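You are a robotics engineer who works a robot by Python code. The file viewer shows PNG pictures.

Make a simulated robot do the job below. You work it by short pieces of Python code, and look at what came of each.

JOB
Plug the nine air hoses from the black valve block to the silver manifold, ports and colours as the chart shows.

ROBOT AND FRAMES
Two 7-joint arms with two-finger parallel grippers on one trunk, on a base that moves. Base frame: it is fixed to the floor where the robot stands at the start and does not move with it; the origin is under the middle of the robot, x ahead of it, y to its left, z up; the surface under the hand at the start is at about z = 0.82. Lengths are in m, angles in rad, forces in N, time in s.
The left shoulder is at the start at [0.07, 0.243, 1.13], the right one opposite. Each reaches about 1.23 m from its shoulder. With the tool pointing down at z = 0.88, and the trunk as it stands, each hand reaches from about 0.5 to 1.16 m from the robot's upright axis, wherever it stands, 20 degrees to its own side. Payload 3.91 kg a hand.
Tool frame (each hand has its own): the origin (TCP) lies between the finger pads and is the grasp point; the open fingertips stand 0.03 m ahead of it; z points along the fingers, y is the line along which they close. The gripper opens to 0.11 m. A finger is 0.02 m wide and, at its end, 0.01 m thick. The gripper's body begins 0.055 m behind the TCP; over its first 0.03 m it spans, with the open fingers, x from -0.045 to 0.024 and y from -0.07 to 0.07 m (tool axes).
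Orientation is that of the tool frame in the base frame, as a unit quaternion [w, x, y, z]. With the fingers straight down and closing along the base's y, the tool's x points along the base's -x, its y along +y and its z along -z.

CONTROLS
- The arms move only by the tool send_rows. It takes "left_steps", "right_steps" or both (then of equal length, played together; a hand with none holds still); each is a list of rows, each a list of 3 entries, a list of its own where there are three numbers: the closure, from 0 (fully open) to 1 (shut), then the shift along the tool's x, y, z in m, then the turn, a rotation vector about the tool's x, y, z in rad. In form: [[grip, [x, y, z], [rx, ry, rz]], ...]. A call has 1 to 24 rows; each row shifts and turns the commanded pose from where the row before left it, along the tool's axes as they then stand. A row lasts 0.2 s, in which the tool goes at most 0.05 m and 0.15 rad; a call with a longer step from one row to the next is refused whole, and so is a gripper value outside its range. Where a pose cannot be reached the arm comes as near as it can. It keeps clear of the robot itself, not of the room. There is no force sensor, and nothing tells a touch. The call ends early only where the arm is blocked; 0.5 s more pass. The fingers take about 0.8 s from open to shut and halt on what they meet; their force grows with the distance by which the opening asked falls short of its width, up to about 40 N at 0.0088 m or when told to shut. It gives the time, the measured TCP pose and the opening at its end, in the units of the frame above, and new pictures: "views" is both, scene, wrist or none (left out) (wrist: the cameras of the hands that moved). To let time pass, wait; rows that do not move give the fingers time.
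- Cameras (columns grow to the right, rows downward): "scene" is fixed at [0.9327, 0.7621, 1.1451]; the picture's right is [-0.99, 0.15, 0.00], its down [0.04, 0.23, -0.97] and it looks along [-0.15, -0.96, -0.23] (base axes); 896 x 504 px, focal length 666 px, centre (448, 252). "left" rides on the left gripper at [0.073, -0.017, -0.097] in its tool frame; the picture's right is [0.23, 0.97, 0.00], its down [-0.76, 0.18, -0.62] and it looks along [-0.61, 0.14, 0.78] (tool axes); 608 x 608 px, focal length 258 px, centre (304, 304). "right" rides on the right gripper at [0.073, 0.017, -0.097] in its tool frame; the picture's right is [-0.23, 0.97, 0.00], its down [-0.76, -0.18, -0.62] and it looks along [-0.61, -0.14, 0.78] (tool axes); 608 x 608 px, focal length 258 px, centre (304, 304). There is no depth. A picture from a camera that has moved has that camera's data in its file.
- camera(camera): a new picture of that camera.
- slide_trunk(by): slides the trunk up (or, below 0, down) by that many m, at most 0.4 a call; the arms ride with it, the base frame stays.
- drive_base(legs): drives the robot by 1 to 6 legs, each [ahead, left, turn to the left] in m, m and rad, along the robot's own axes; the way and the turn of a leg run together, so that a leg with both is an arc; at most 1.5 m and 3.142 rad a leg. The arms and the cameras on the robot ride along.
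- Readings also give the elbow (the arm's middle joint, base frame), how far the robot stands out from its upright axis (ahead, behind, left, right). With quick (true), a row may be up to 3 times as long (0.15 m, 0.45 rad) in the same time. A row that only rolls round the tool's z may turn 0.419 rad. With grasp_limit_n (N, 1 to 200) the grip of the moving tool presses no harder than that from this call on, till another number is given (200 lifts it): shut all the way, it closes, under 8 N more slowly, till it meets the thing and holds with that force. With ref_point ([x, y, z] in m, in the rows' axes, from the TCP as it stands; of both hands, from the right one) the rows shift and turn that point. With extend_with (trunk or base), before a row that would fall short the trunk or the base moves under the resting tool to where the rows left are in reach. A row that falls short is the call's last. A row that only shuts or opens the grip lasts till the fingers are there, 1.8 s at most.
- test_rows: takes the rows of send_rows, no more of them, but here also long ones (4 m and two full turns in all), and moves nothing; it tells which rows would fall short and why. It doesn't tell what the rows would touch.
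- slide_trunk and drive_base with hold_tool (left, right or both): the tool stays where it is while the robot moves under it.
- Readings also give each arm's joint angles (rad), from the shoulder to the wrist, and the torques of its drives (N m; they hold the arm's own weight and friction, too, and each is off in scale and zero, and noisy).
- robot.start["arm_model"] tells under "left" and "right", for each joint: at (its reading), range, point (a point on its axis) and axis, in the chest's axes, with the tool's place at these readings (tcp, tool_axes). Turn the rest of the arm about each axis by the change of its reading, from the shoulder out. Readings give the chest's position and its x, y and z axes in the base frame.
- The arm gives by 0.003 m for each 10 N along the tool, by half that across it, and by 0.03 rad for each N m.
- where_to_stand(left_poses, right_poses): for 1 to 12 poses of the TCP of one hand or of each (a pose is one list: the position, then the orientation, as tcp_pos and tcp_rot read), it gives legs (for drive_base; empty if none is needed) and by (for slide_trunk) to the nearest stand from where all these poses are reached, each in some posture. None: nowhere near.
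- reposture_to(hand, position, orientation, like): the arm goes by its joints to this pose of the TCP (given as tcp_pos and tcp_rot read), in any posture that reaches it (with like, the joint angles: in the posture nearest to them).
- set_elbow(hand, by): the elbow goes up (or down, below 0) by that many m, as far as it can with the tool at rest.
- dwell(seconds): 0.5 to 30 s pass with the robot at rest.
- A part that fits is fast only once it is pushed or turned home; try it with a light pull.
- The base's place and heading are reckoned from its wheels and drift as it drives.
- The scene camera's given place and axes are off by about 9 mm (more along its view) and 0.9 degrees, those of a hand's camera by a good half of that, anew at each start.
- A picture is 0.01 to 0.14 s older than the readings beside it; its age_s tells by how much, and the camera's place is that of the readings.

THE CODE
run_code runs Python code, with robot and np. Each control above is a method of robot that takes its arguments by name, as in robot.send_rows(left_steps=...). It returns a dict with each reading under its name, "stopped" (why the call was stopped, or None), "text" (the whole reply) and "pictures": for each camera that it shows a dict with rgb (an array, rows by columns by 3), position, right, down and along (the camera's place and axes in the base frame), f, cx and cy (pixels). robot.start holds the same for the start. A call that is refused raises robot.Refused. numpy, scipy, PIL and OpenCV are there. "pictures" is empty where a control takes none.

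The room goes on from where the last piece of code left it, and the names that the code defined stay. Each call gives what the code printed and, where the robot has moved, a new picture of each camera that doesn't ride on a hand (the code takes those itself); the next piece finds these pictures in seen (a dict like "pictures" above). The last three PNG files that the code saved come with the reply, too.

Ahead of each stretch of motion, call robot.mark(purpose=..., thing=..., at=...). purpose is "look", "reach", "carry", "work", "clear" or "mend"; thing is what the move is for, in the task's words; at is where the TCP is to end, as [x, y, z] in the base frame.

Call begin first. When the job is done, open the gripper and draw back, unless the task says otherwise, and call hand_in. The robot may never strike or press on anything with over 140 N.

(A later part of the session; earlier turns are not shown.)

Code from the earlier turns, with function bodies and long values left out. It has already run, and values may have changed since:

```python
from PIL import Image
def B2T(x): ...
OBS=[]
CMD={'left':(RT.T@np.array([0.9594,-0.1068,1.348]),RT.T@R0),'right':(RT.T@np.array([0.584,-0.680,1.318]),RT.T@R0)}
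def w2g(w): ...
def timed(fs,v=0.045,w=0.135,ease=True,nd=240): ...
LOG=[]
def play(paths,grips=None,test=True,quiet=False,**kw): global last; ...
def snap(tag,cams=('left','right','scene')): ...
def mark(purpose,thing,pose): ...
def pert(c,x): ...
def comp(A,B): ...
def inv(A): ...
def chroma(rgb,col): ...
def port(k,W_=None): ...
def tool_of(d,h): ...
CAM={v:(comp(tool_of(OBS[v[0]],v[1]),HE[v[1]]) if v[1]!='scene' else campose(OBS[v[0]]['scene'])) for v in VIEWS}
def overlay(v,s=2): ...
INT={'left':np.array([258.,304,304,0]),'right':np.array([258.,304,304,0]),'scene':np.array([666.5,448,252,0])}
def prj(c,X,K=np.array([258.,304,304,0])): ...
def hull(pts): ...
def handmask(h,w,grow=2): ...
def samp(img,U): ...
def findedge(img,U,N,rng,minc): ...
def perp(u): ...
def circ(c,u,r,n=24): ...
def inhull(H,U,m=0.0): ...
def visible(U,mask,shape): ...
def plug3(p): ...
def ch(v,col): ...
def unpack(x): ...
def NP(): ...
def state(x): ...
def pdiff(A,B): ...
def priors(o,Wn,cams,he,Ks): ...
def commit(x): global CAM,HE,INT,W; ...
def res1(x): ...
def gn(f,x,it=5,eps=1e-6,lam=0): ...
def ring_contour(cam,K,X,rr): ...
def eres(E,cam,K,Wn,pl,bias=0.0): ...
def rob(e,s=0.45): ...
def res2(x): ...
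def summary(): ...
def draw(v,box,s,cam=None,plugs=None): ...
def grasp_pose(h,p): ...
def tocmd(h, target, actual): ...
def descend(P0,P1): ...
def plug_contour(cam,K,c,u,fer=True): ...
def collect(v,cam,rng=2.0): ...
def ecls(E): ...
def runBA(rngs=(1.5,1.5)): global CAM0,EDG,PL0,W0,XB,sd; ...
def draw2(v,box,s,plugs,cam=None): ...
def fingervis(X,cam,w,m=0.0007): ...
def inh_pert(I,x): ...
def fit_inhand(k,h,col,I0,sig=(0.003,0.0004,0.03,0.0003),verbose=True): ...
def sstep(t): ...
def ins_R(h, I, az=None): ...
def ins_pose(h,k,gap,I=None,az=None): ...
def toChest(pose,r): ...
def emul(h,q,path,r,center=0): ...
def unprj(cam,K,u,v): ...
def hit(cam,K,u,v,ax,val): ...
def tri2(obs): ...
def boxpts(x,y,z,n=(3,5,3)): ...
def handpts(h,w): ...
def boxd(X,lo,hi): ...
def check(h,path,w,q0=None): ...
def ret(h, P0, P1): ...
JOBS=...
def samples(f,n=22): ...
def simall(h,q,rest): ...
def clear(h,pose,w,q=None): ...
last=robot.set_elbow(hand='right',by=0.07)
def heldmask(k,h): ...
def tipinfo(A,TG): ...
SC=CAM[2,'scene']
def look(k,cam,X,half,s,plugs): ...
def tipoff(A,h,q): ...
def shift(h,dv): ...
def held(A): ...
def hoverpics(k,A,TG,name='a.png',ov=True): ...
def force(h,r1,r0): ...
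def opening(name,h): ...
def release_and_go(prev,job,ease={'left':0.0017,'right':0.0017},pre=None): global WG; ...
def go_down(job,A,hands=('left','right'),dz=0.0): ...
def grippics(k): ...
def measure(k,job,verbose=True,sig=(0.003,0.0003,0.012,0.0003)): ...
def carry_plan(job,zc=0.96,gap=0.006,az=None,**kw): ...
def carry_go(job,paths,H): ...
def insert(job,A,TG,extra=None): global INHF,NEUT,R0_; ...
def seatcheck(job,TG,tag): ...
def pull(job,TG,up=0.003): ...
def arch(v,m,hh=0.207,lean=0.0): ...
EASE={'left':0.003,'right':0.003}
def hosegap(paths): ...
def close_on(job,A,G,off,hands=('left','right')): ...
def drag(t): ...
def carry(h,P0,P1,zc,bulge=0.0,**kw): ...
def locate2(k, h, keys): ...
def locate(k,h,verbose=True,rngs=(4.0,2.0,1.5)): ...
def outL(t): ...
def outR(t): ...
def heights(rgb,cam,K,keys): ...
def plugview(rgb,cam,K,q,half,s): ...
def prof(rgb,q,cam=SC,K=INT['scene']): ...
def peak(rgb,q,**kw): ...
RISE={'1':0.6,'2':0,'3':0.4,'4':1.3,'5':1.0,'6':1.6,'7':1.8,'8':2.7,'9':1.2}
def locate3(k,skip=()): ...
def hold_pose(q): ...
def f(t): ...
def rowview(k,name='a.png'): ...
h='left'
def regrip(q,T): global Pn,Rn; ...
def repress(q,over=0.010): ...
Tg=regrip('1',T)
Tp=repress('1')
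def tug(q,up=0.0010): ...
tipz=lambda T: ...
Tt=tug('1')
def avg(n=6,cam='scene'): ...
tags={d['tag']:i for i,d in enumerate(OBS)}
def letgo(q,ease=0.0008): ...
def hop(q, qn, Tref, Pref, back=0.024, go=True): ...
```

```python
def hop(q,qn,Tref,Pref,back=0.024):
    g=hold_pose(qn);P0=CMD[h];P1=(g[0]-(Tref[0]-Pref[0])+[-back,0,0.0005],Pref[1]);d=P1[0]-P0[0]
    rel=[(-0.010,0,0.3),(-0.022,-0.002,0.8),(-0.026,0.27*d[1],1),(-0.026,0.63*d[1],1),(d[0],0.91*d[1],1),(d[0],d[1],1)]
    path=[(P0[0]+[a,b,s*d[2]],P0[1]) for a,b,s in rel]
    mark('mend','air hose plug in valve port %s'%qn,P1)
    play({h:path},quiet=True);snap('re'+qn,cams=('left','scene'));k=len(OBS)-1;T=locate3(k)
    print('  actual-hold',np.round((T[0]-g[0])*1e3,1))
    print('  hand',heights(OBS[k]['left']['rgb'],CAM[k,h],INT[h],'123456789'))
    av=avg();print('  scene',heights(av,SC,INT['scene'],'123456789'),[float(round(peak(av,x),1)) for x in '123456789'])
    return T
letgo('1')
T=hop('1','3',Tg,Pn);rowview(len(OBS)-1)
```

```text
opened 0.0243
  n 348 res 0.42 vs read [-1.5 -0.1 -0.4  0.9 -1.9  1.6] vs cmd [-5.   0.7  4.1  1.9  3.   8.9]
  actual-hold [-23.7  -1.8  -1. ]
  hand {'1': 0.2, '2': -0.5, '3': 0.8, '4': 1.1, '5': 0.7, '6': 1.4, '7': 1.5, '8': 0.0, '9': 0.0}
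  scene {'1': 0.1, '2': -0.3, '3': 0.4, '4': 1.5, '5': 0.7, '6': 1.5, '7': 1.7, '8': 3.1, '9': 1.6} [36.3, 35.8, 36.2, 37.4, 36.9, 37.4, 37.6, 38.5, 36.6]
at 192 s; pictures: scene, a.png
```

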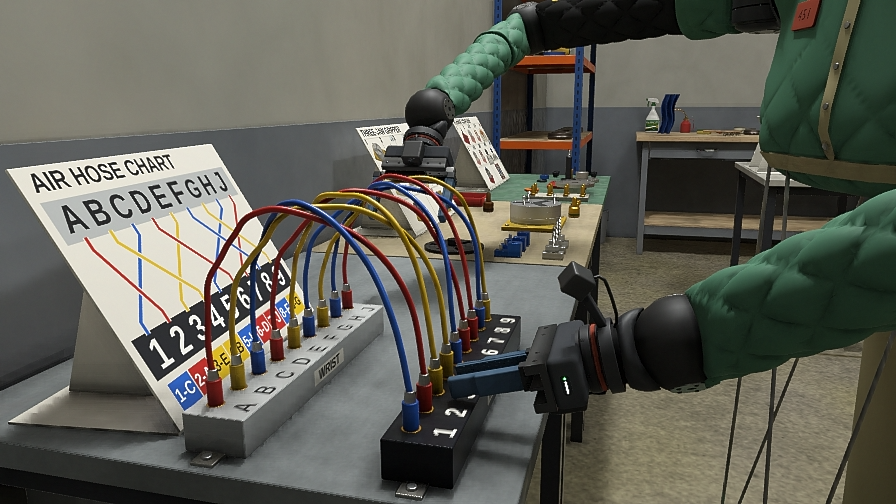

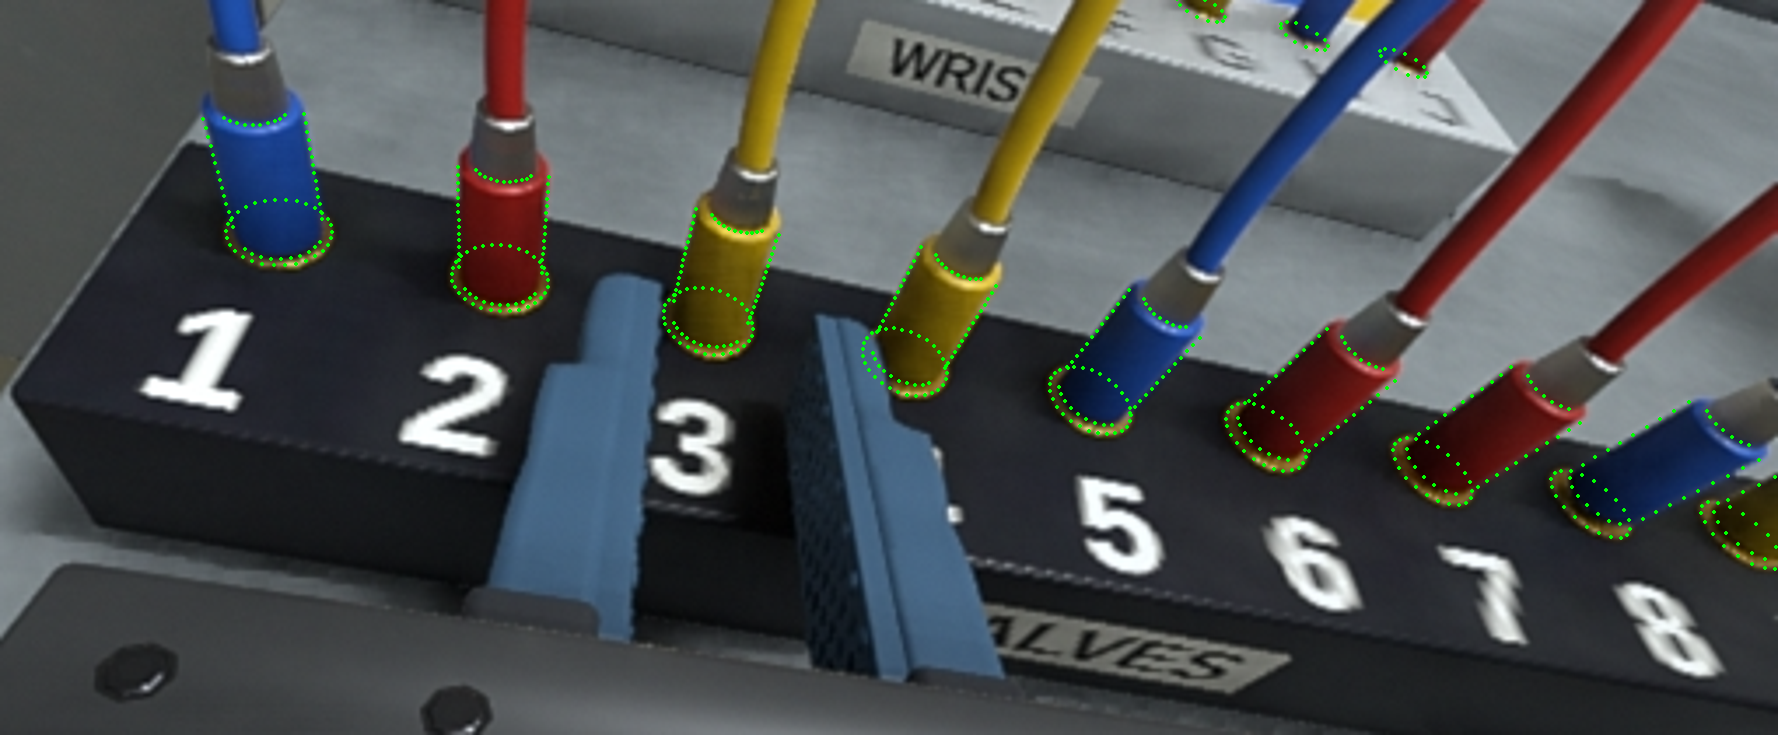

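```python
def blend(T,Tref,Pref,w=0.5):
    return (CMD[h][0]+(T[0]-CMD[h][0])*(1-w)+(Tref[0]-Pref[0])*w,T[1])
def cycle(q,T):
    global Tg,Tp,Tt
    Tg=regrip(q,blend(T,Tg,Pn));Tp=repress(q);kp=len(OBS)-1
    dz=(tipz(Tp)-tipz(Tg))*1e3;hp=heights(OBS[kp]['left']['rgb'],CAM[kp,h],INT[h],q)[q]
    print('  press moved %.2f of %.1f; hand height %.1f'%(dz,RISE[q],hp))
    if hp>0.5 or dz>-RISE[q]+0.7: raise RuntimeError('not home yet')
    Tt=tug(q,0.0008);print('  pull moved %.2f'%((tipz(Tt)-tipz(Tp))*1e3))
cycle('3',T)
```

```text
width 0.0134
  n 290 res 0.31 vs read [-2.   0.4 -0.3  0.3 -1.9  0.6] vs cmd [-5.5  1.4  4.2  3.  -5.   7.6]
  actual-hold [-0.3 -0.2 -0.7]
  F [  2.  -4. -24.]
  n 288 res 0.37 vs read [-1.6  0.5 -0.1  3.2 -2.   2.9] vs cmd [ -5.9   1.3  13.6   6.2 -28.1  11.7]
  press moved -0.41 of 0.4; hand height -0.1
  F [-1.3 -1.6  5. ]
  n 285 res 0.30 vs read [-2.1  0.2 -0.3  1.8 -1.8  0.9] vs cmd [-5.1  1.6  3.8  0.5  4.3  5.5]
  pull moved 0.17
at 195 s; pictures: scene
```

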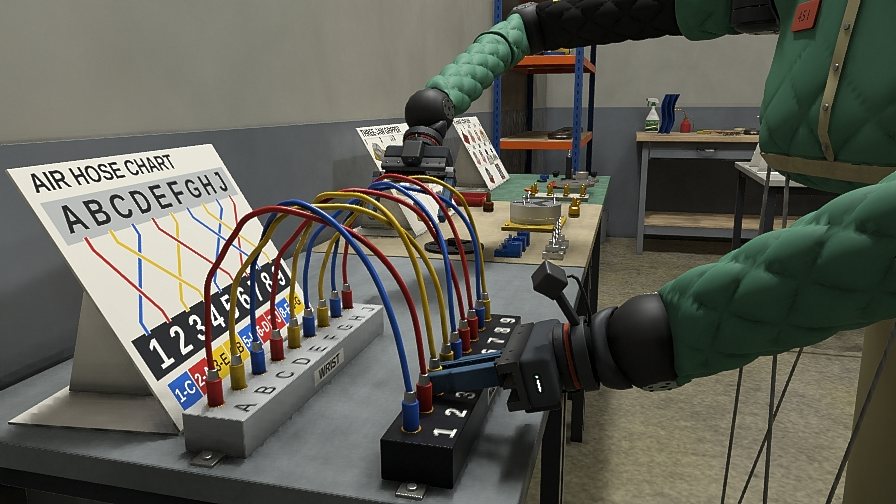

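```python
def hop(q,qn,Tref,Pref,back=0.024):
    g=hold_pose(qn);P0=CMD[h];P1=(g[0]-(Tref[0]-Pref[0])+[-back,0,0.0005],Pref[1]);d=P1[0]-P0[0]
    rel=[(-0.010,0,0.3),(-0.022,-0.002,0.8),(-0.026,0.42*d[1],1),(-0.026,0.84*d[1],1),(d[0],d[1],1)]
    path=[(P0[0]+[a,b,s*d[2]],P0[1]) for a,b,s in rel]
    o,_=check(h,path,0.024);print(o)
    mark('mend','air hose plug in valve port %s'%qn,P1)
    play({h:path},quiet=True);snap('re'+qn,cams=('left','scene'));k=len(OBS)-1;T=locate3(k)
    print('  actual-hold',np.round((T[0]-g[0])*1e3,1))
    print('  hand',heights(OBS[k]['left']['rgb'],CAM[k,h],INT[h],'123456789'))
    av=avg();print('  scene',heights(av,SC,INT['scene'],'123456789'),[float(round(peak(av,x),1)) for x in '123456789'])
    return T
letgo('3',0.0012)
T=hop('3','4',Tg,Pn);rowview(len(OBS)-1)
```

```text
opened 0.0244
{'table': 27, 'blocks': 47, 'chart': 252, 'wall': 528, 'others': 670, 'arch': 75, 'jm': (4, 0.48), 'q2max': 1.08, 'dq': 0.03}
  n 373 res 0.40 vs read [-2.1  0.4 -0.5 -0.3 -1.9 -0.2] vs cmd [-3.9  0.6  5.  -0.1 -1.6  5. ]
  actual-hold [-22.4  -0.8   1.3]
  hand {'1': 0.1, '2': -0.6, '3': 0.8, '4': 1.0, '5': 0.9, '6': 1.5, '7': 1.4, '8': 0.0, '9': 1.2}
  scene {'1': 0.1, '2': -0.3, '3': 0.4, '4': 1.5, '5': 0.8, '6': 1.5, '7': 1.7, '8': 3.1, '9': 1.6} [36.3, 35.8, 36.3, 37.4, 36.9, 37.4, 37.6, 38.5, 36.6]
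at 198 s; pictures: scene, a.png
```

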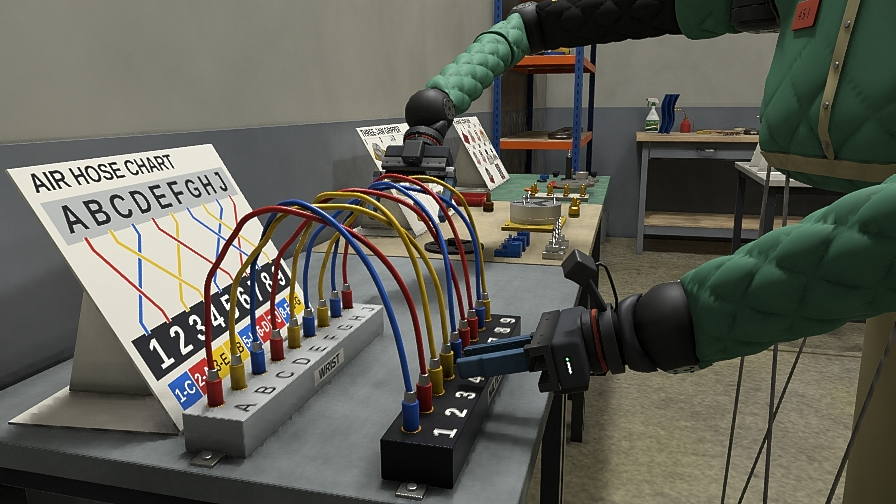

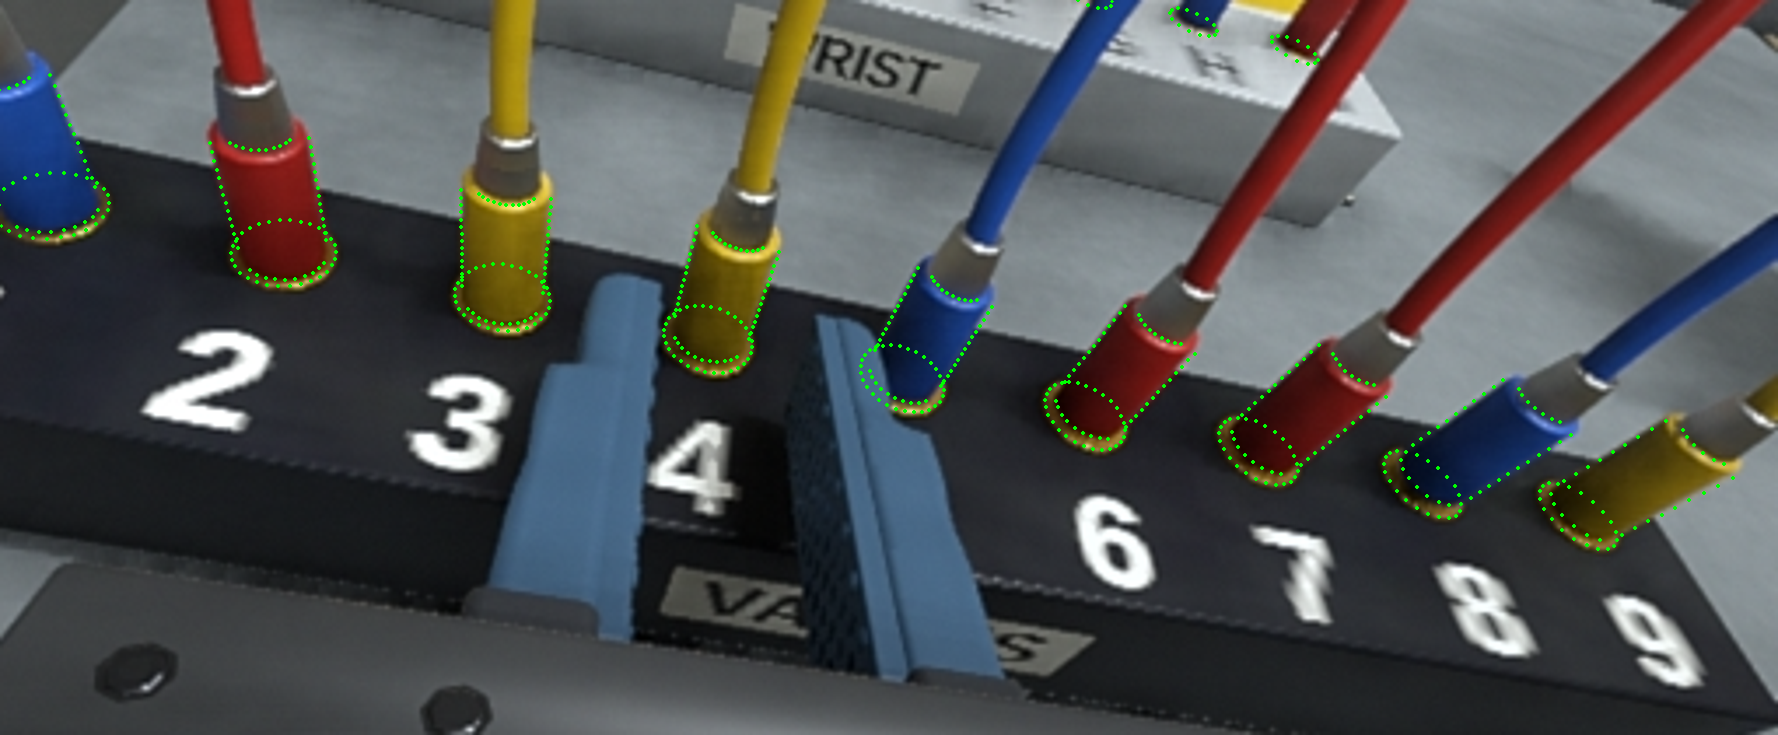

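```python
cycle('4',T)
av=avg();print('  scene',heights(av,SC,INT['scene'],'345'),[float(round(peak(av,x),1)) for x in '345'])
```

```text
width 0.0132
  n 330 res 0.42 vs read [-1.7  0.7 -1.  -0.9 -1.7 -1. ] vs cmd [-4.1  0.9  4.5  0.6 -2.1  4.9]
  actual-hold [ 0.6 -0.1 -0.2]
  F [  3.  -1. -23.]
  n 344 res 0.44 vs read [-1.2  0.1 -0.4 -1.2 -1.7  0.5] vs cmd [ -4.4   1.   13.9   1.8 -17.3   6. ]
  press moved -1.44 of 1.3; hand height -0.8
  F [ 0.1 -1.1  3.4]
  n 333 res 0.41 vs read [-1.3  0.4  0.4 -0.6 -2.1 -0. ] vs cmd [-3.9  1.2  3.4 -0.9  0.4  4.6]
  pull moved -0.15
  scene {'3': 0.4, '4': 0.7, '5': 0.9} [36.3, 36.2, 36.9]
at 200 s; pictures: scene
```

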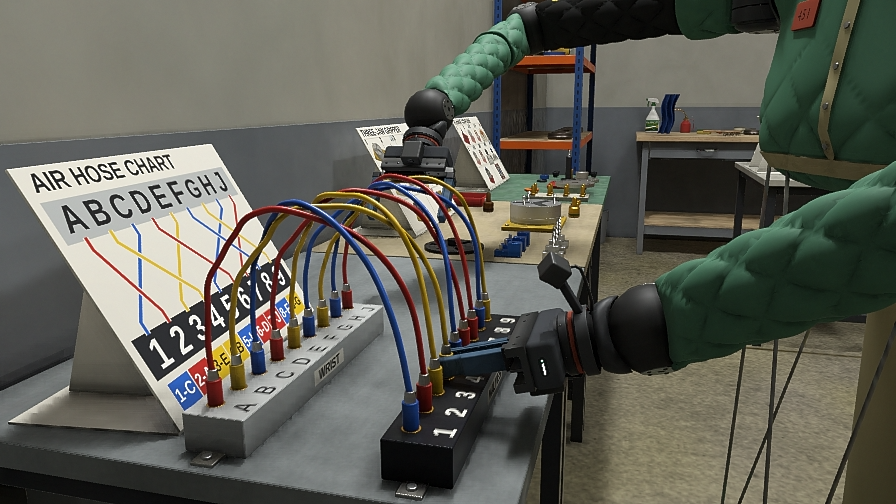

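```python
letgo('4',0.001)
T=hop('4','5',Tg,Pn)
k=len(OBS)-1
if heights(OBS[k]['left']['rgb'],CAM[k,h],INT[h],'4')['4']>0.8: raise RuntimeError('4 proud')
cycle('5',T)
```

```text
opened 0.0249
{'table': 28, 'blocks': 48, 'chart': 257, 'wall': 529, 'others': 631, 'arch': 75, 'jm': (4, 0.44), 'q2max': 1.03, 'dq': 0.03}
  n 385 res 0.45 vs read [-1.7  0.8 -1.  -0.7 -1.6  0.3] vs cmd [-3.3  0.7  4.7  0.5  1.8  7. ]
  actual-hold [-23.2  -0.3   0.7]
  hand {'1': 0.1, '2': -0.4, '3': 0.6, '4': -0.2, '5': 1.0, '6': 1.5, '7': 1.3, '8': 0.0, '9': 1.2}
  scene {'1': 0.1, '2': -0.4, '3': 0.4, '4': 0.2, '5': 0.8, '6': 1.6, '7': 1.8, '8': 3.1, '9': 1.7} [36.3, 35.8, 36.3, 36.0, 36.9, 37.3, 37.6, 38.5, 36.6]
width 0.0134
  n 334 res 0.41 vs read [-1.9  0.3 -0.2  0.4 -1.1 -1.1] vs cmd [-3.7  1.1  5.2 -0.7  5.3  4.2]
  actual-hold [-0.   0.3  0.6]
  F [  6.  -1. -24.]
  n 343 res 0.40 vs read [-0.8  0.8 -0.4  1.  -0.6  0.2] vs cmd [ -4.3   0.9  15.3   2.  -21.5   4.5]
  press moved -0.26 of 1.0; hand height 0.3
Traceback (most recent call last):
  File "code93", line 5, in <module>
    cycle('5',T)
    ~~~~~^^^^^^^
  File "code90", line 8, in cycle
    if hp>0.5 or dz>-RISE[q]+0.7: raise RuntimeError('not home yet')
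                                  ^^^^^^^^^^^^^^^^^^^^^^^^^^^^^^^^^^
RuntimeError: not home yet
at 205 s; pictures: scene
```

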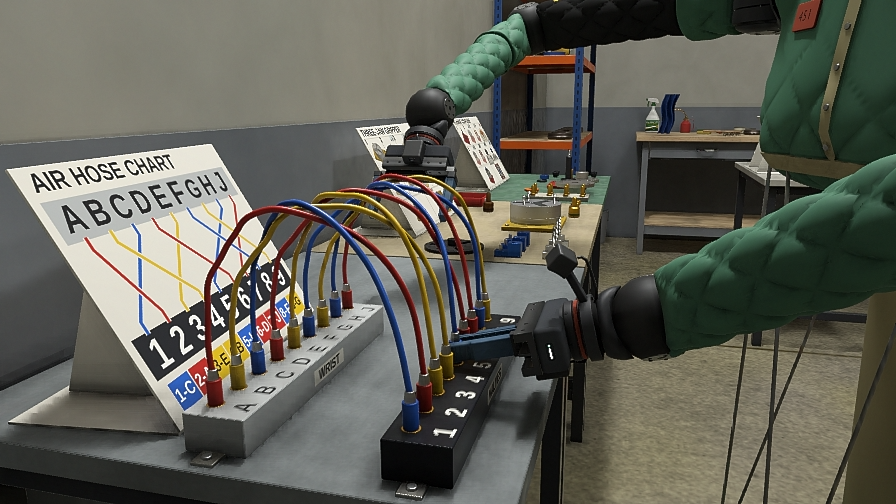

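```python
av=avg();print('  scene',heights(av,SC,INT['scene'],'456'),[float(round(peak(av,x),1)) for x in '456'])
snap('repress 5b',cams=('left','scene'));k=len(OBS)-1;Tq=locate3(k,skip=('5',));print((tipz(Tq)-tipz(Tg))*1e3)
for kk in range(k-3,k+1): print(OBS[kk]['tag'],heights(OBS[kk]['left']['rgb'],CAM[kk,h],INT[h],'456'))
ims=[plugview(OBS[kk]['left']['rgb'],CAM[kk,'left'],INT['left'],'5',50,8) for kk in (k-3,k-2,k,tags['in b1'])]
Wd=sum(i.size[0] for i in ims);S=Image.new('RGB',(Wd,ims[0].size[1]));x=0
for i in ims: S.paste(i,(x,0));x+=i.size[0]
S.save('a.png')
```

```text
scene {'4': 0.2, '5': 0.6, '6': 1.8} [36.0, 35.8, 37.4]
  n 343 res 0.39 vs read [-0.9  0.8 -0.4  1.  -0.5  0.3] vs cmd [ -4.3   0.9  15.3   1.9 -21.5   4.6]
-0.25553337270278753
re5 {'4': -0.2, '5': 1.0, '6': 1.5}
regrip 5 {'4': -0.0, '5': 1.2, '6': 1.6}
repress 5 {'4': -0.2, '5': 0.3, '6': 1.5}
repress 5b {'4': -0.2, '5': 0.2, '6': 1.6}
at 205 s; pictures: a.png
```

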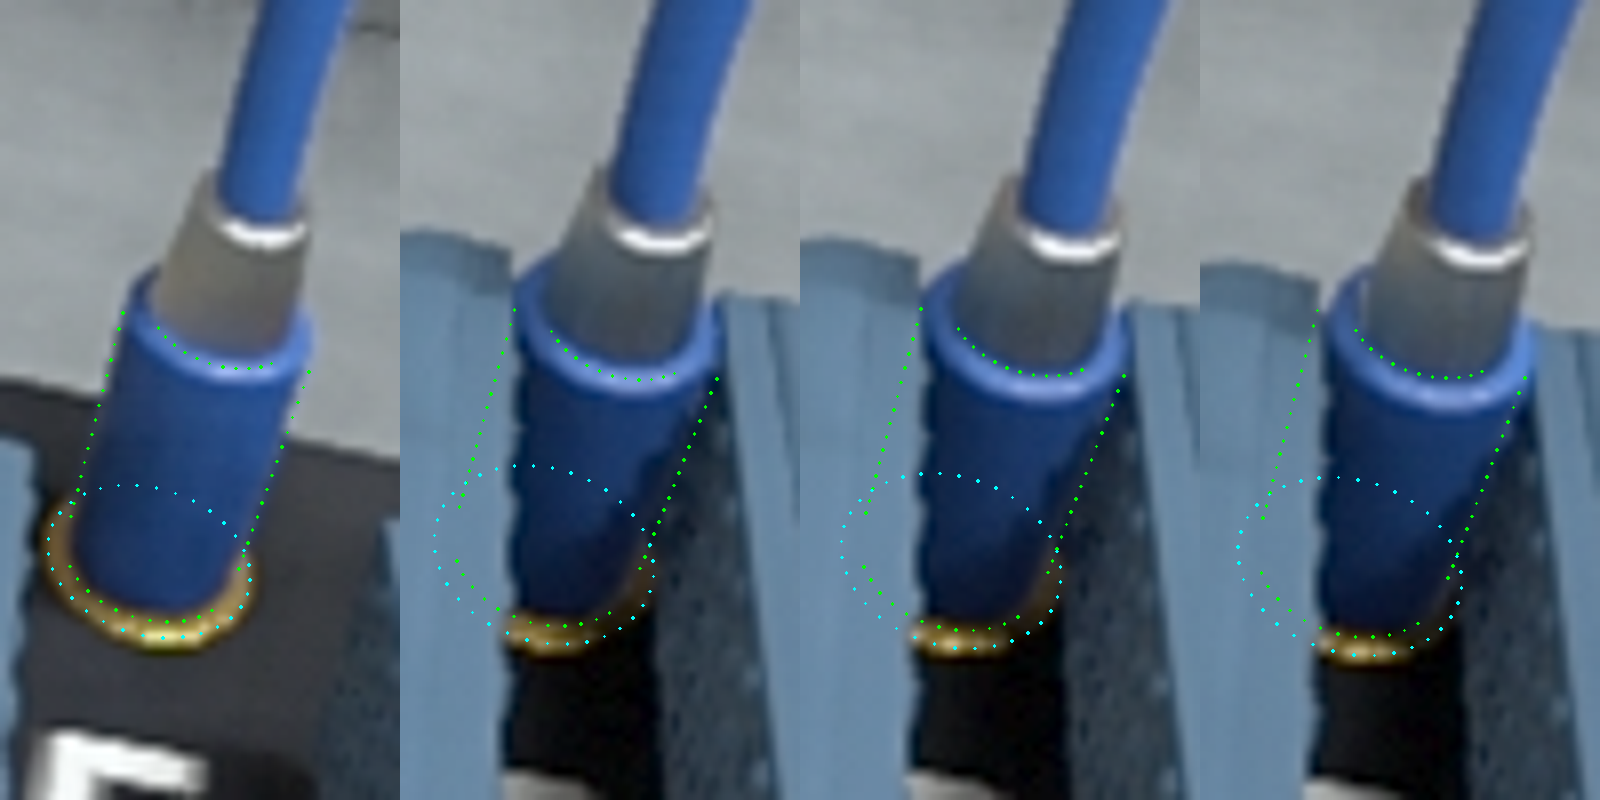

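```python
Tt=tug('5',0.0008);dz=(tipz(Tt)-tipz(Tp))*1e3;print('  pull moved %.2f'%dz)
if dz>0.5: raise RuntimeError('moved')
letgo('5',0.001)
T=hop('5','6',Tg,Pn)
```

```text
F [-1.2 -0.1 -1.3]
  n 335 res 0.39 vs read [-1.9  0.5 -0.   1.8 -1.4 -0.9] vs cmd [-3.9  1.   4.9 -0.4 -3.   3.6]
  pull moved -0.03
opened 0.0244
{'table': 27, 'blocks': 49, 'chart': 263, 'wall': 530, 'others': 590, 'arch': 76, 'jm': (4, 0.41), 'q2max': 0.99, 'dq': 0.03}
  n 363 res 0.43 vs read [-1.7  0.9 -1.2 -0.4 -1.2 -2.4] vs cmd [-3.4  3.1  5.  -1.5  0.6  3.6]
  actual-hold [-23.7   2.    0.3]
  hand {'1': 0.5, '2': -0.4, '3': 0.5, '4': -0.2, '5': 0.5, '6': 1.6, '7': 1.4, '8': 1.8, '9': 1.2}
  scene {'1': 0.1, '2': -0.4, '3': 0.4, '4': 0.2, '5': 0.5, '6': 1.6, '7': 1.8, '8': 3.0, '9': 1.7} [36.3, 35.8, 36.3, 35.9, 35.8, 37.3, 37.6, 38.4, 36.6]
at 208 s; pictures: scene
```

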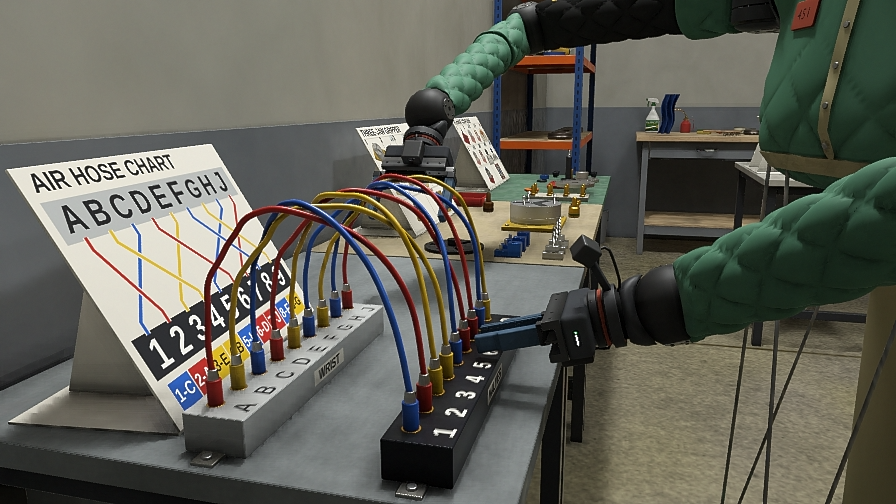

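```python
def cycle(q,T):
    global Tg,Tp,Tt
    Tg=regrip(q,blend(T,Tg,Pn,0.4));Tp=repress(q);kp=len(OBS)-1
    dz=(tipz(Tp)-tipz(Tg))*1e3;hp=heights(OBS[kp]['left']['rgb'],CAM[kp,h],INT[h],q)[q];pk=peak(avg(3),q)
    print('  press moved %.2f of %.1f; hand height %.1f; scene peak %.1f'%(dz,RISE[q],hp,pk))
    if hp>0.5 or pk>36.4: raise RuntimeError('not home yet')
    RISE[q]=float(np.clip(0.5*(RISE[q]-dz),0,4))
    Tt=tug(q,0.001);dz=(tipz(Tt)-tipz(Tp))*1e3;print('  pull moved %.2f, peak %.1f'%(dz,peak(avg(3),q)))
    if dz>0.6: raise RuntimeError('moved')
cycle('6',T)
```

```text
width 0.0131
  n 300 res 0.44 vs read [-1.   0.3  0.5 -0.4 -1.3 -1.8] vs cmd [-2.5  2.5  5.2 -1.8  1.2  4. ]
  actual-hold [1.1 0.2 0.1]
  F [  1.  -1. -25.]
  n 307 res 0.42 vs read [-1.1  0.7 -0.2 -2.  -1.  -0.8] vs cmd [ -3.    2.4  14.9  -0.8 -23.4   5.8]
  press moved -1.20 of 1.6; hand height -0.1; scene peak 35.4
  F [-0.7  0.1 -1.3]
  n 306 res 0.42 vs read [-0.8  0.8 -0.7 -1.7 -1.4  0. ] vs cmd [-2.5  2.5  4.2 -2.7 -1.1  4. ]
  pull moved -0.10, peak 36.6
at 211 s; pictures: scene
```

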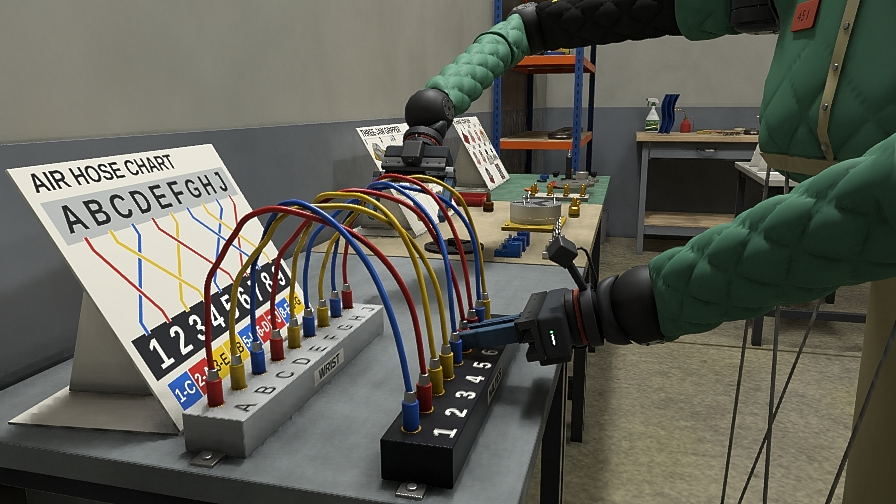

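```python
k=len(OBS)-1
for kk in range(k-3,k+1): print(OBS[kk]['tag'],heights(OBS[kk]['left']['rgb'],CAM[kk,h],INT[h],'567'))
def strip(q,ks):
    ims=[plugview(OBS[kk]['left']['rgb'],CAM[kk,'left'],INT['left'],q,50,8) for kk in ks]
    Wd=sum(i.size[0] for i in ims);S=Image.new('RGB',(Wd,ims[0].size[1]));x=0
    for i in ims: S.paste(i,(x,0));x+=i.size[0]
    S.save('a.png')
strip('6',range(k-3,k+1))
```

```text
re6 {'5': 0.5, '6': 1.6, '7': 1.4}
regrip 6 {'5': 0.6, '6': 1.9, '7': 1.6}
repress 6 {'5': 0.4, '6': -0.1, '7': 1.4}
tug 6 {'5': 0.5, '6': 0.7, '7': 1.6}
at 211 s; pictures: a.png
```

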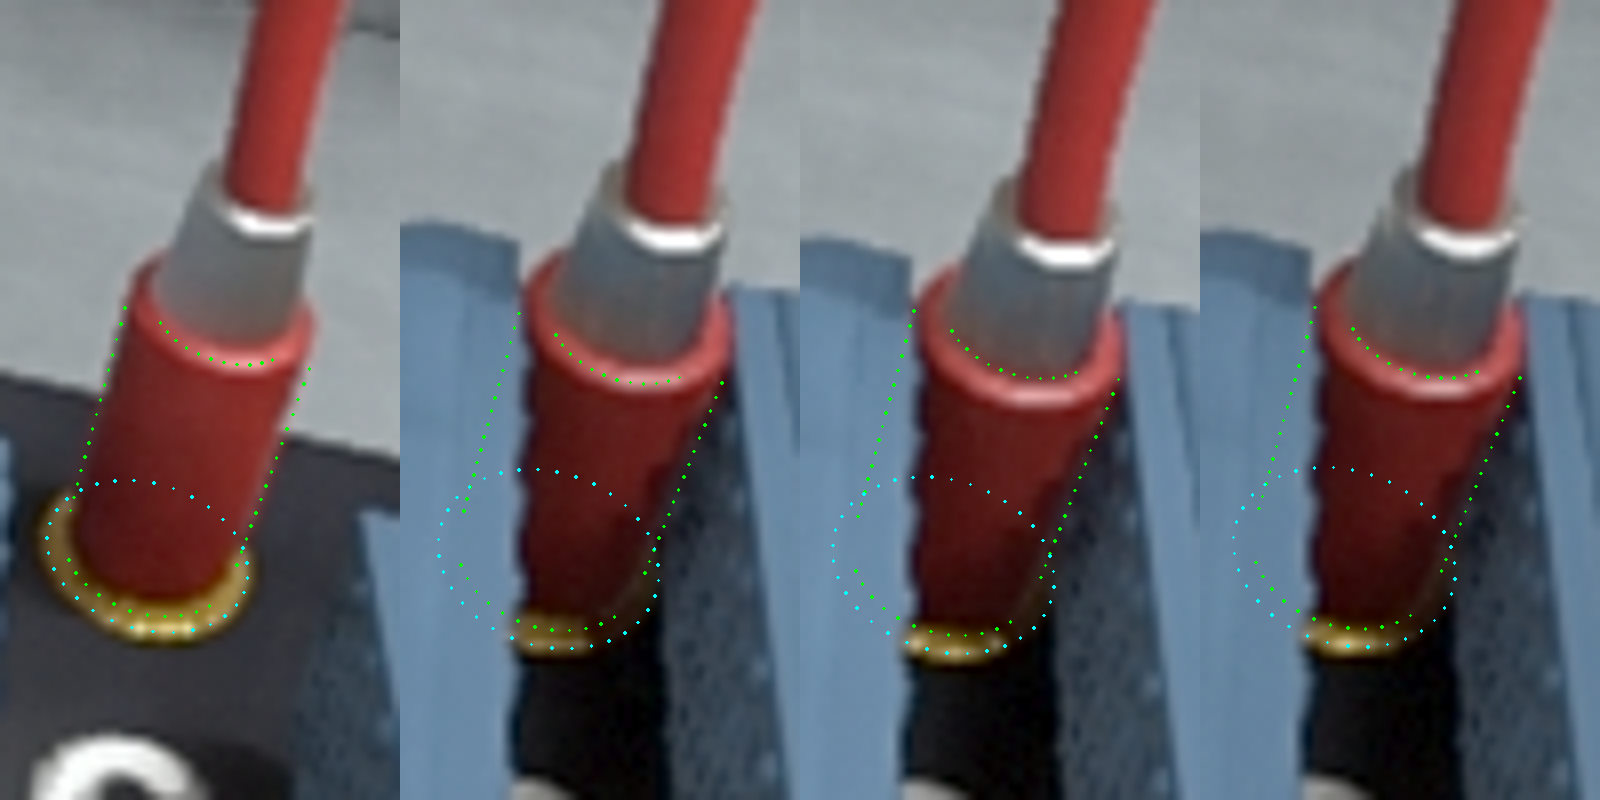

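```python
letgo('6',0.001)
T=hop('6','7',Tg,Pn)
k=len(OBS)-1
if heights(OBS[k]['left']['rgb'],CAM[k,h],INT[h],'6')['6']>0.8: raise RuntimeError('6 proud')
cycle('7',T)
k=len(OBS)-1;strip('7',range(k-3,k+1))
```

```text
opened 0.024
{'table': 27, 'blocks': 49, 'chart': 268, 'wall': 530, 'others': 549, 'arch': 76, 'jm': (4, 0.38), 'q2max': 0.93, 'dq': 0.03}
  n 313 res 0.45 vs read [-0.9  1.3 -0.1 -0.4 -1.7  0.4] vs cmd [-3.   2.4  4.5 -1.8 -1.5  5.2]
  actual-hold [-24.5  -0.1  -0.2]
  hand {'1': 0.0, '2': 0.0, '3': 0.2, '4': -0.3, '5': 0.2, '6': 0.2, '7': 1.4, '8': 1.8, '9': 1.3}
  scene {'1': 0.1, '2': -0.3, '3': 0.4, '4': 0.2, '5': 0.4, '6': 0.4, '7': 1.8, '8': 3.1, '9': 1.7} [36.3, 35.8, 36.3, 35.9, 35.8, 36.4, 37.6, 38.4, 36.6]
width 0.0132
  n 268 res 0.43 vs read [-1.   1.  -0.6 -0.  -1.1 -0.7] vs cmd [-3.8  2.4  4.6 -0.6  0.6  5.8]
  actual-hold [-1.  -0.1 -0.2]
  F [  4.  -1. -26.]
  n 270 res 0.46 vs read [-1.4  0.9 -0.1  0.2 -0.8 -1.2] vs cmd [ -4.3   2.4  14.3   0.8 -21.8   6.5]
  press moved -1.45 of 1.8; hand height -0.2; scene peak 36.2
  F [ 0.2 -1.   0.3]
  n 270 res 0.44 vs read [-0.8  0.9 -0.4 -0.1 -1.6 -1.6] vs cmd [-3.7  2.5  3.4  0.4 -3.1  6. ]
  pull moved -0.28, peak 36.4
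at 216 s; pictures: scene, a.png
```

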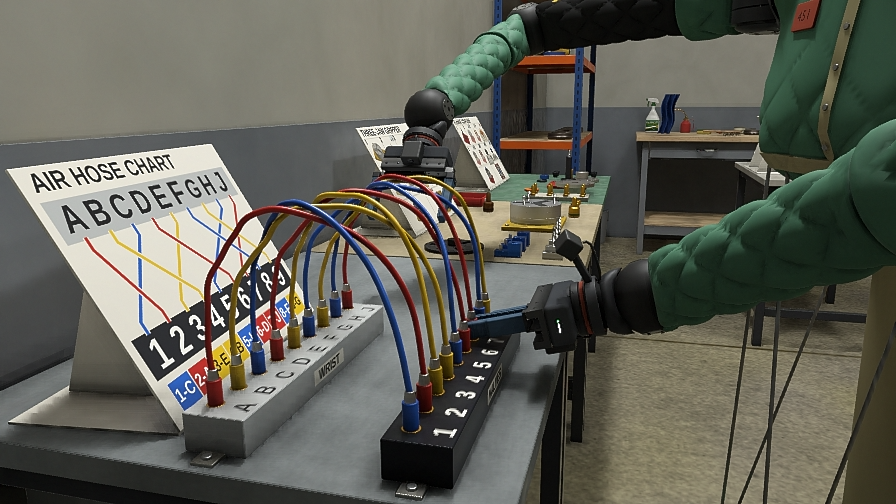

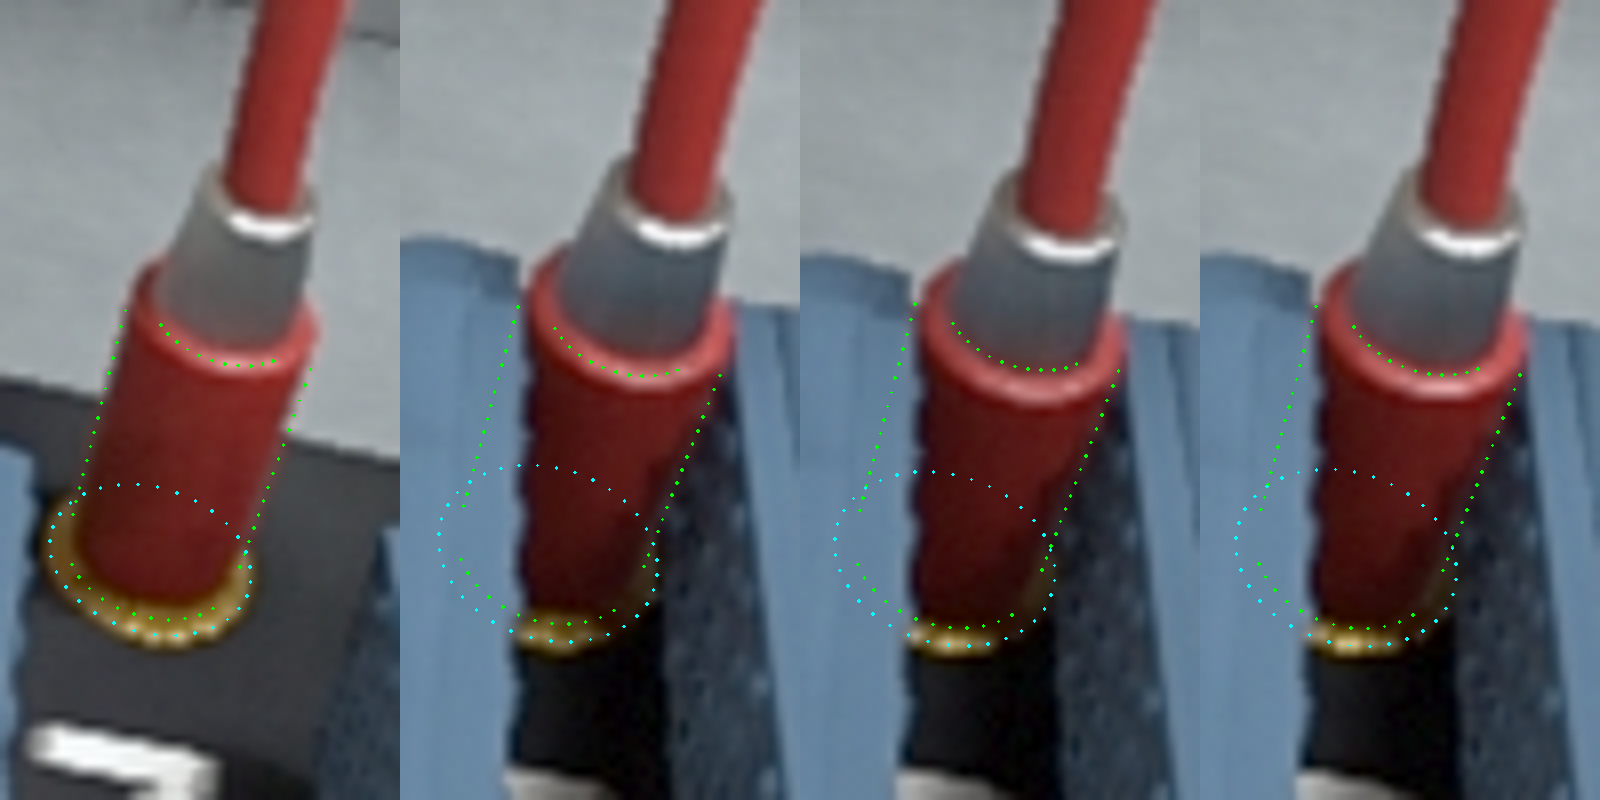

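```python
def cycle(q,T,up=0.0016):
    global Tg,Tp,Tt
    Tg=regrip(q,blend(T,Tg,Pn,0.4));Tp=repress(q);kp=len(OBS)-1
    dz=(tipz(Tp)-tipz(Tg))*1e3;hp=heights(OBS[kp]['left']['rgb'],CAM[kp,h],INT[h],q)[q];pk=peak(avg(3),q)
    print('  press moved %.2f of %.1f; hand height %.1f; scene peak %.1f'%(dz,RISE[q],hp,pk))
    if hp>0.5 or pk>36.6: raise RuntimeError('not home yet')
    RISE[q]=float(np.clip(0.5*(RISE[q]-dz),0,4))
    Tt=tug(q,up);dz=(tipz(Tt)-tipz(Tp))*1e3;print('  pull moved %.2f, peak %.1f'%(dz,peak(avg(3),q)))
    if dz>0.6: raise RuntimeError('moved')
letgo('7',0.001)
T=hop('7','8',Tg,Pn)
k=len(OBS)-1
if heights(OBS[k]['left']['rgb'],CAM[k,h],INT[h],'7')['7']>0.8: raise RuntimeError('7 proud')
cycle('8',T)
k=len(OBS)-1;strip('8',range(k-3,k+1))
```

```text
opened 0.0246
{'table': 28, 'blocks': 50, 'chart': 273, 'wall': 531, 'others': 509, 'arch': 77, 'jm': (4, 0.36), 'q2max': 0.88, 'dq': 0.03}
  n 271 res 0.40 vs read [-0.9  0.9 -1.5 -0.3 -1.3 -1.2] vs cmd [-2.8  1.5  4.7  1.5  0.9  6.8]
  actual-hold [-23.   -0.9   0.7]
  hand {'1': 0.0, '2': 0.4, '3': 0.0, '4': -0.3, '5': 0.1, '6': 0.1, '7': 0.4, '8': 1.6, '9': 1.3}
  scene {'1': 0.1, '2': -0.4, '3': 0.4, '4': 0.2, '5': 0.5, '6': 0.3, '7': 0.5, '8': 3.0, '9': 1.9} [36.3, 35.8, 36.3, 35.9, 35.8, 36.5, 36.4, 38.5, 36.6]
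width 0.0135
  n 221 res 0.36 vs read [-1.   0.9 -1.1 -0.1 -1.9 -1.4] vs cmd [-3.2  1.8  4.9  1.1  2.2  4.2]
  actual-hold [-0.  -0.1  0.3]
  F [  2.  -2. -26.]
  n 217 res 0.43 vs read [-1.4  0.7 -0.5  0.3 -2.2 -3.2] vs cmd [ -3.2   1.8  14.    2.8 -21.9   6.5]
  press moved -2.97 of 2.7; hand height -1.0; scene peak 35.9
  F [-3.4  0.6  3.9]
  n 216 res 0.40 vs read [-1.8  1.1 -0.7  0.6 -2.3 -2.5] vs cmd [-2.5  2.   3.1 -0.2  1.8  3.4]
  pull moved -0.06, peak 36.0
at 222 s; pictures: scene, a.png
```

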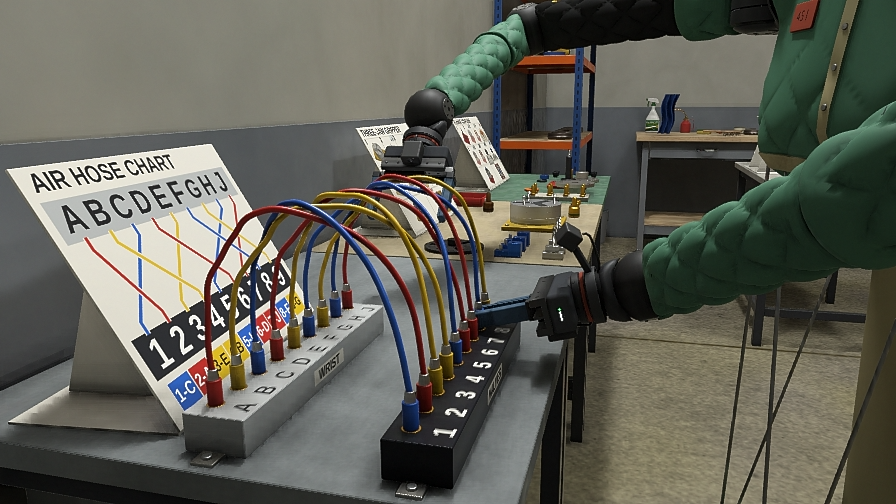

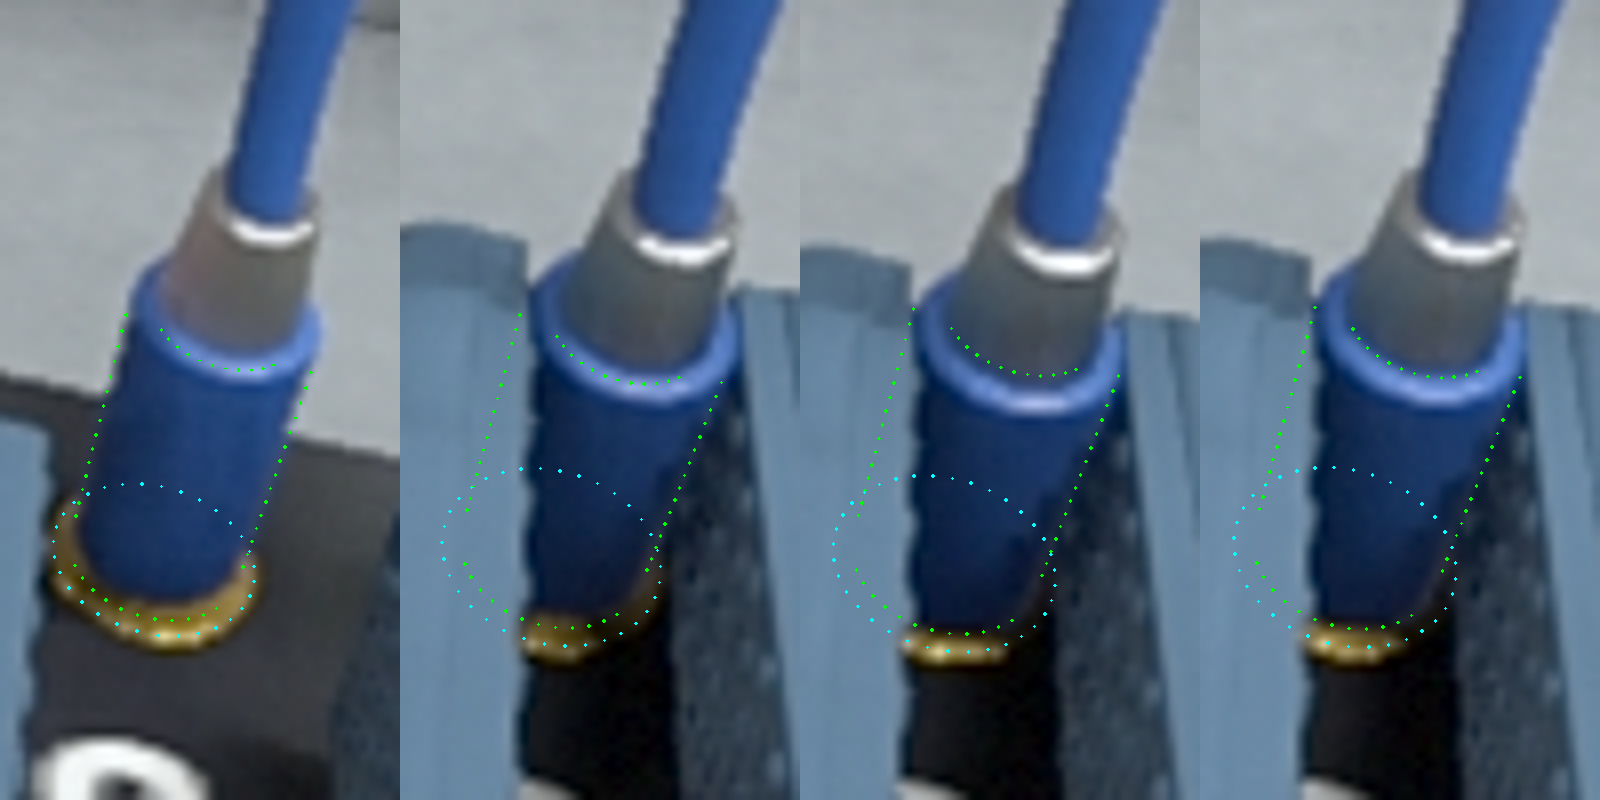

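```python
letgo('8',0.001)
T=hop('8','9',Tg,Pn)
k=len(OBS)-1
if heights(OBS[k]['left']['rgb'],CAM[k,h],INT[h],'8')['8']>0.8: raise RuntimeError('8 proud')
cycle('9',T,0.0013)
k=len(OBS)-1;strip('9',range(k-3,k+1))
```

```text
opened 0.0241
{'table': 27, 'blocks': 50, 'chart': 277, 'wall': 531, 'others': 470, 'arch': 77, 'jm': (4, 0.35), 'q2max': 0.81, 'dq': 0.03}
  n 241 res 0.37 vs read [-1.   0.4 -1.1 -0.4 -1.9  0.3] vs cmd [-3.2  1.2  3.   1.1  2.8  6.6]
  actual-hold [-24.   -0.6  -1.5]
  hand {'1': 0.0, '2': 0.0, '3': 0.0, '4': 0.4, '5': -0.2, '6': -0.2, '7': 0.1, '8': -0.2, '9': 1.3}
  scene {'1': 0.1, '2': -0.4, '3': 0.4, '4': 0.1, '5': 0.5, '6': 0.4, '7': 0.5, '8': 0.5, '9': 1.8} [36.3, 35.8, 36.3, 35.9, 35.8, 36.4, 36.4, 35.9, 36.6]
width 0.0135
  n 188 res 0.29 vs read [-1.3  1.  -0.9 -0.2 -1.6 -1.4] vs cmd [-3.   1.2  3.8  3.1  4.5  8.6]
  actual-hold [ 0.3 -0.2  0. ]
  F [  4.  -3. -27.]
  n 188 res 0.31 vs read [-1.8 -0.2 -0.4  0.2 -1.1  2.2] vs cmd [ -4.3   1.3  13.5   0.8 -29.    7.1]
  press moved -0.70 of 1.2; hand height -0.4; scene peak 35.7
  F [-0.7 -0.1  8.6]
  n 187 res 0.27 vs read [-1.4  0.8 -1.  -0.  -1.5 -0.4] vs cmd [-2.9  1.6  2.3 -2.5  5.5  1.7]
  pull moved -0.47, peak 36.6
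at 228 s; pictures: scene, a.png
```

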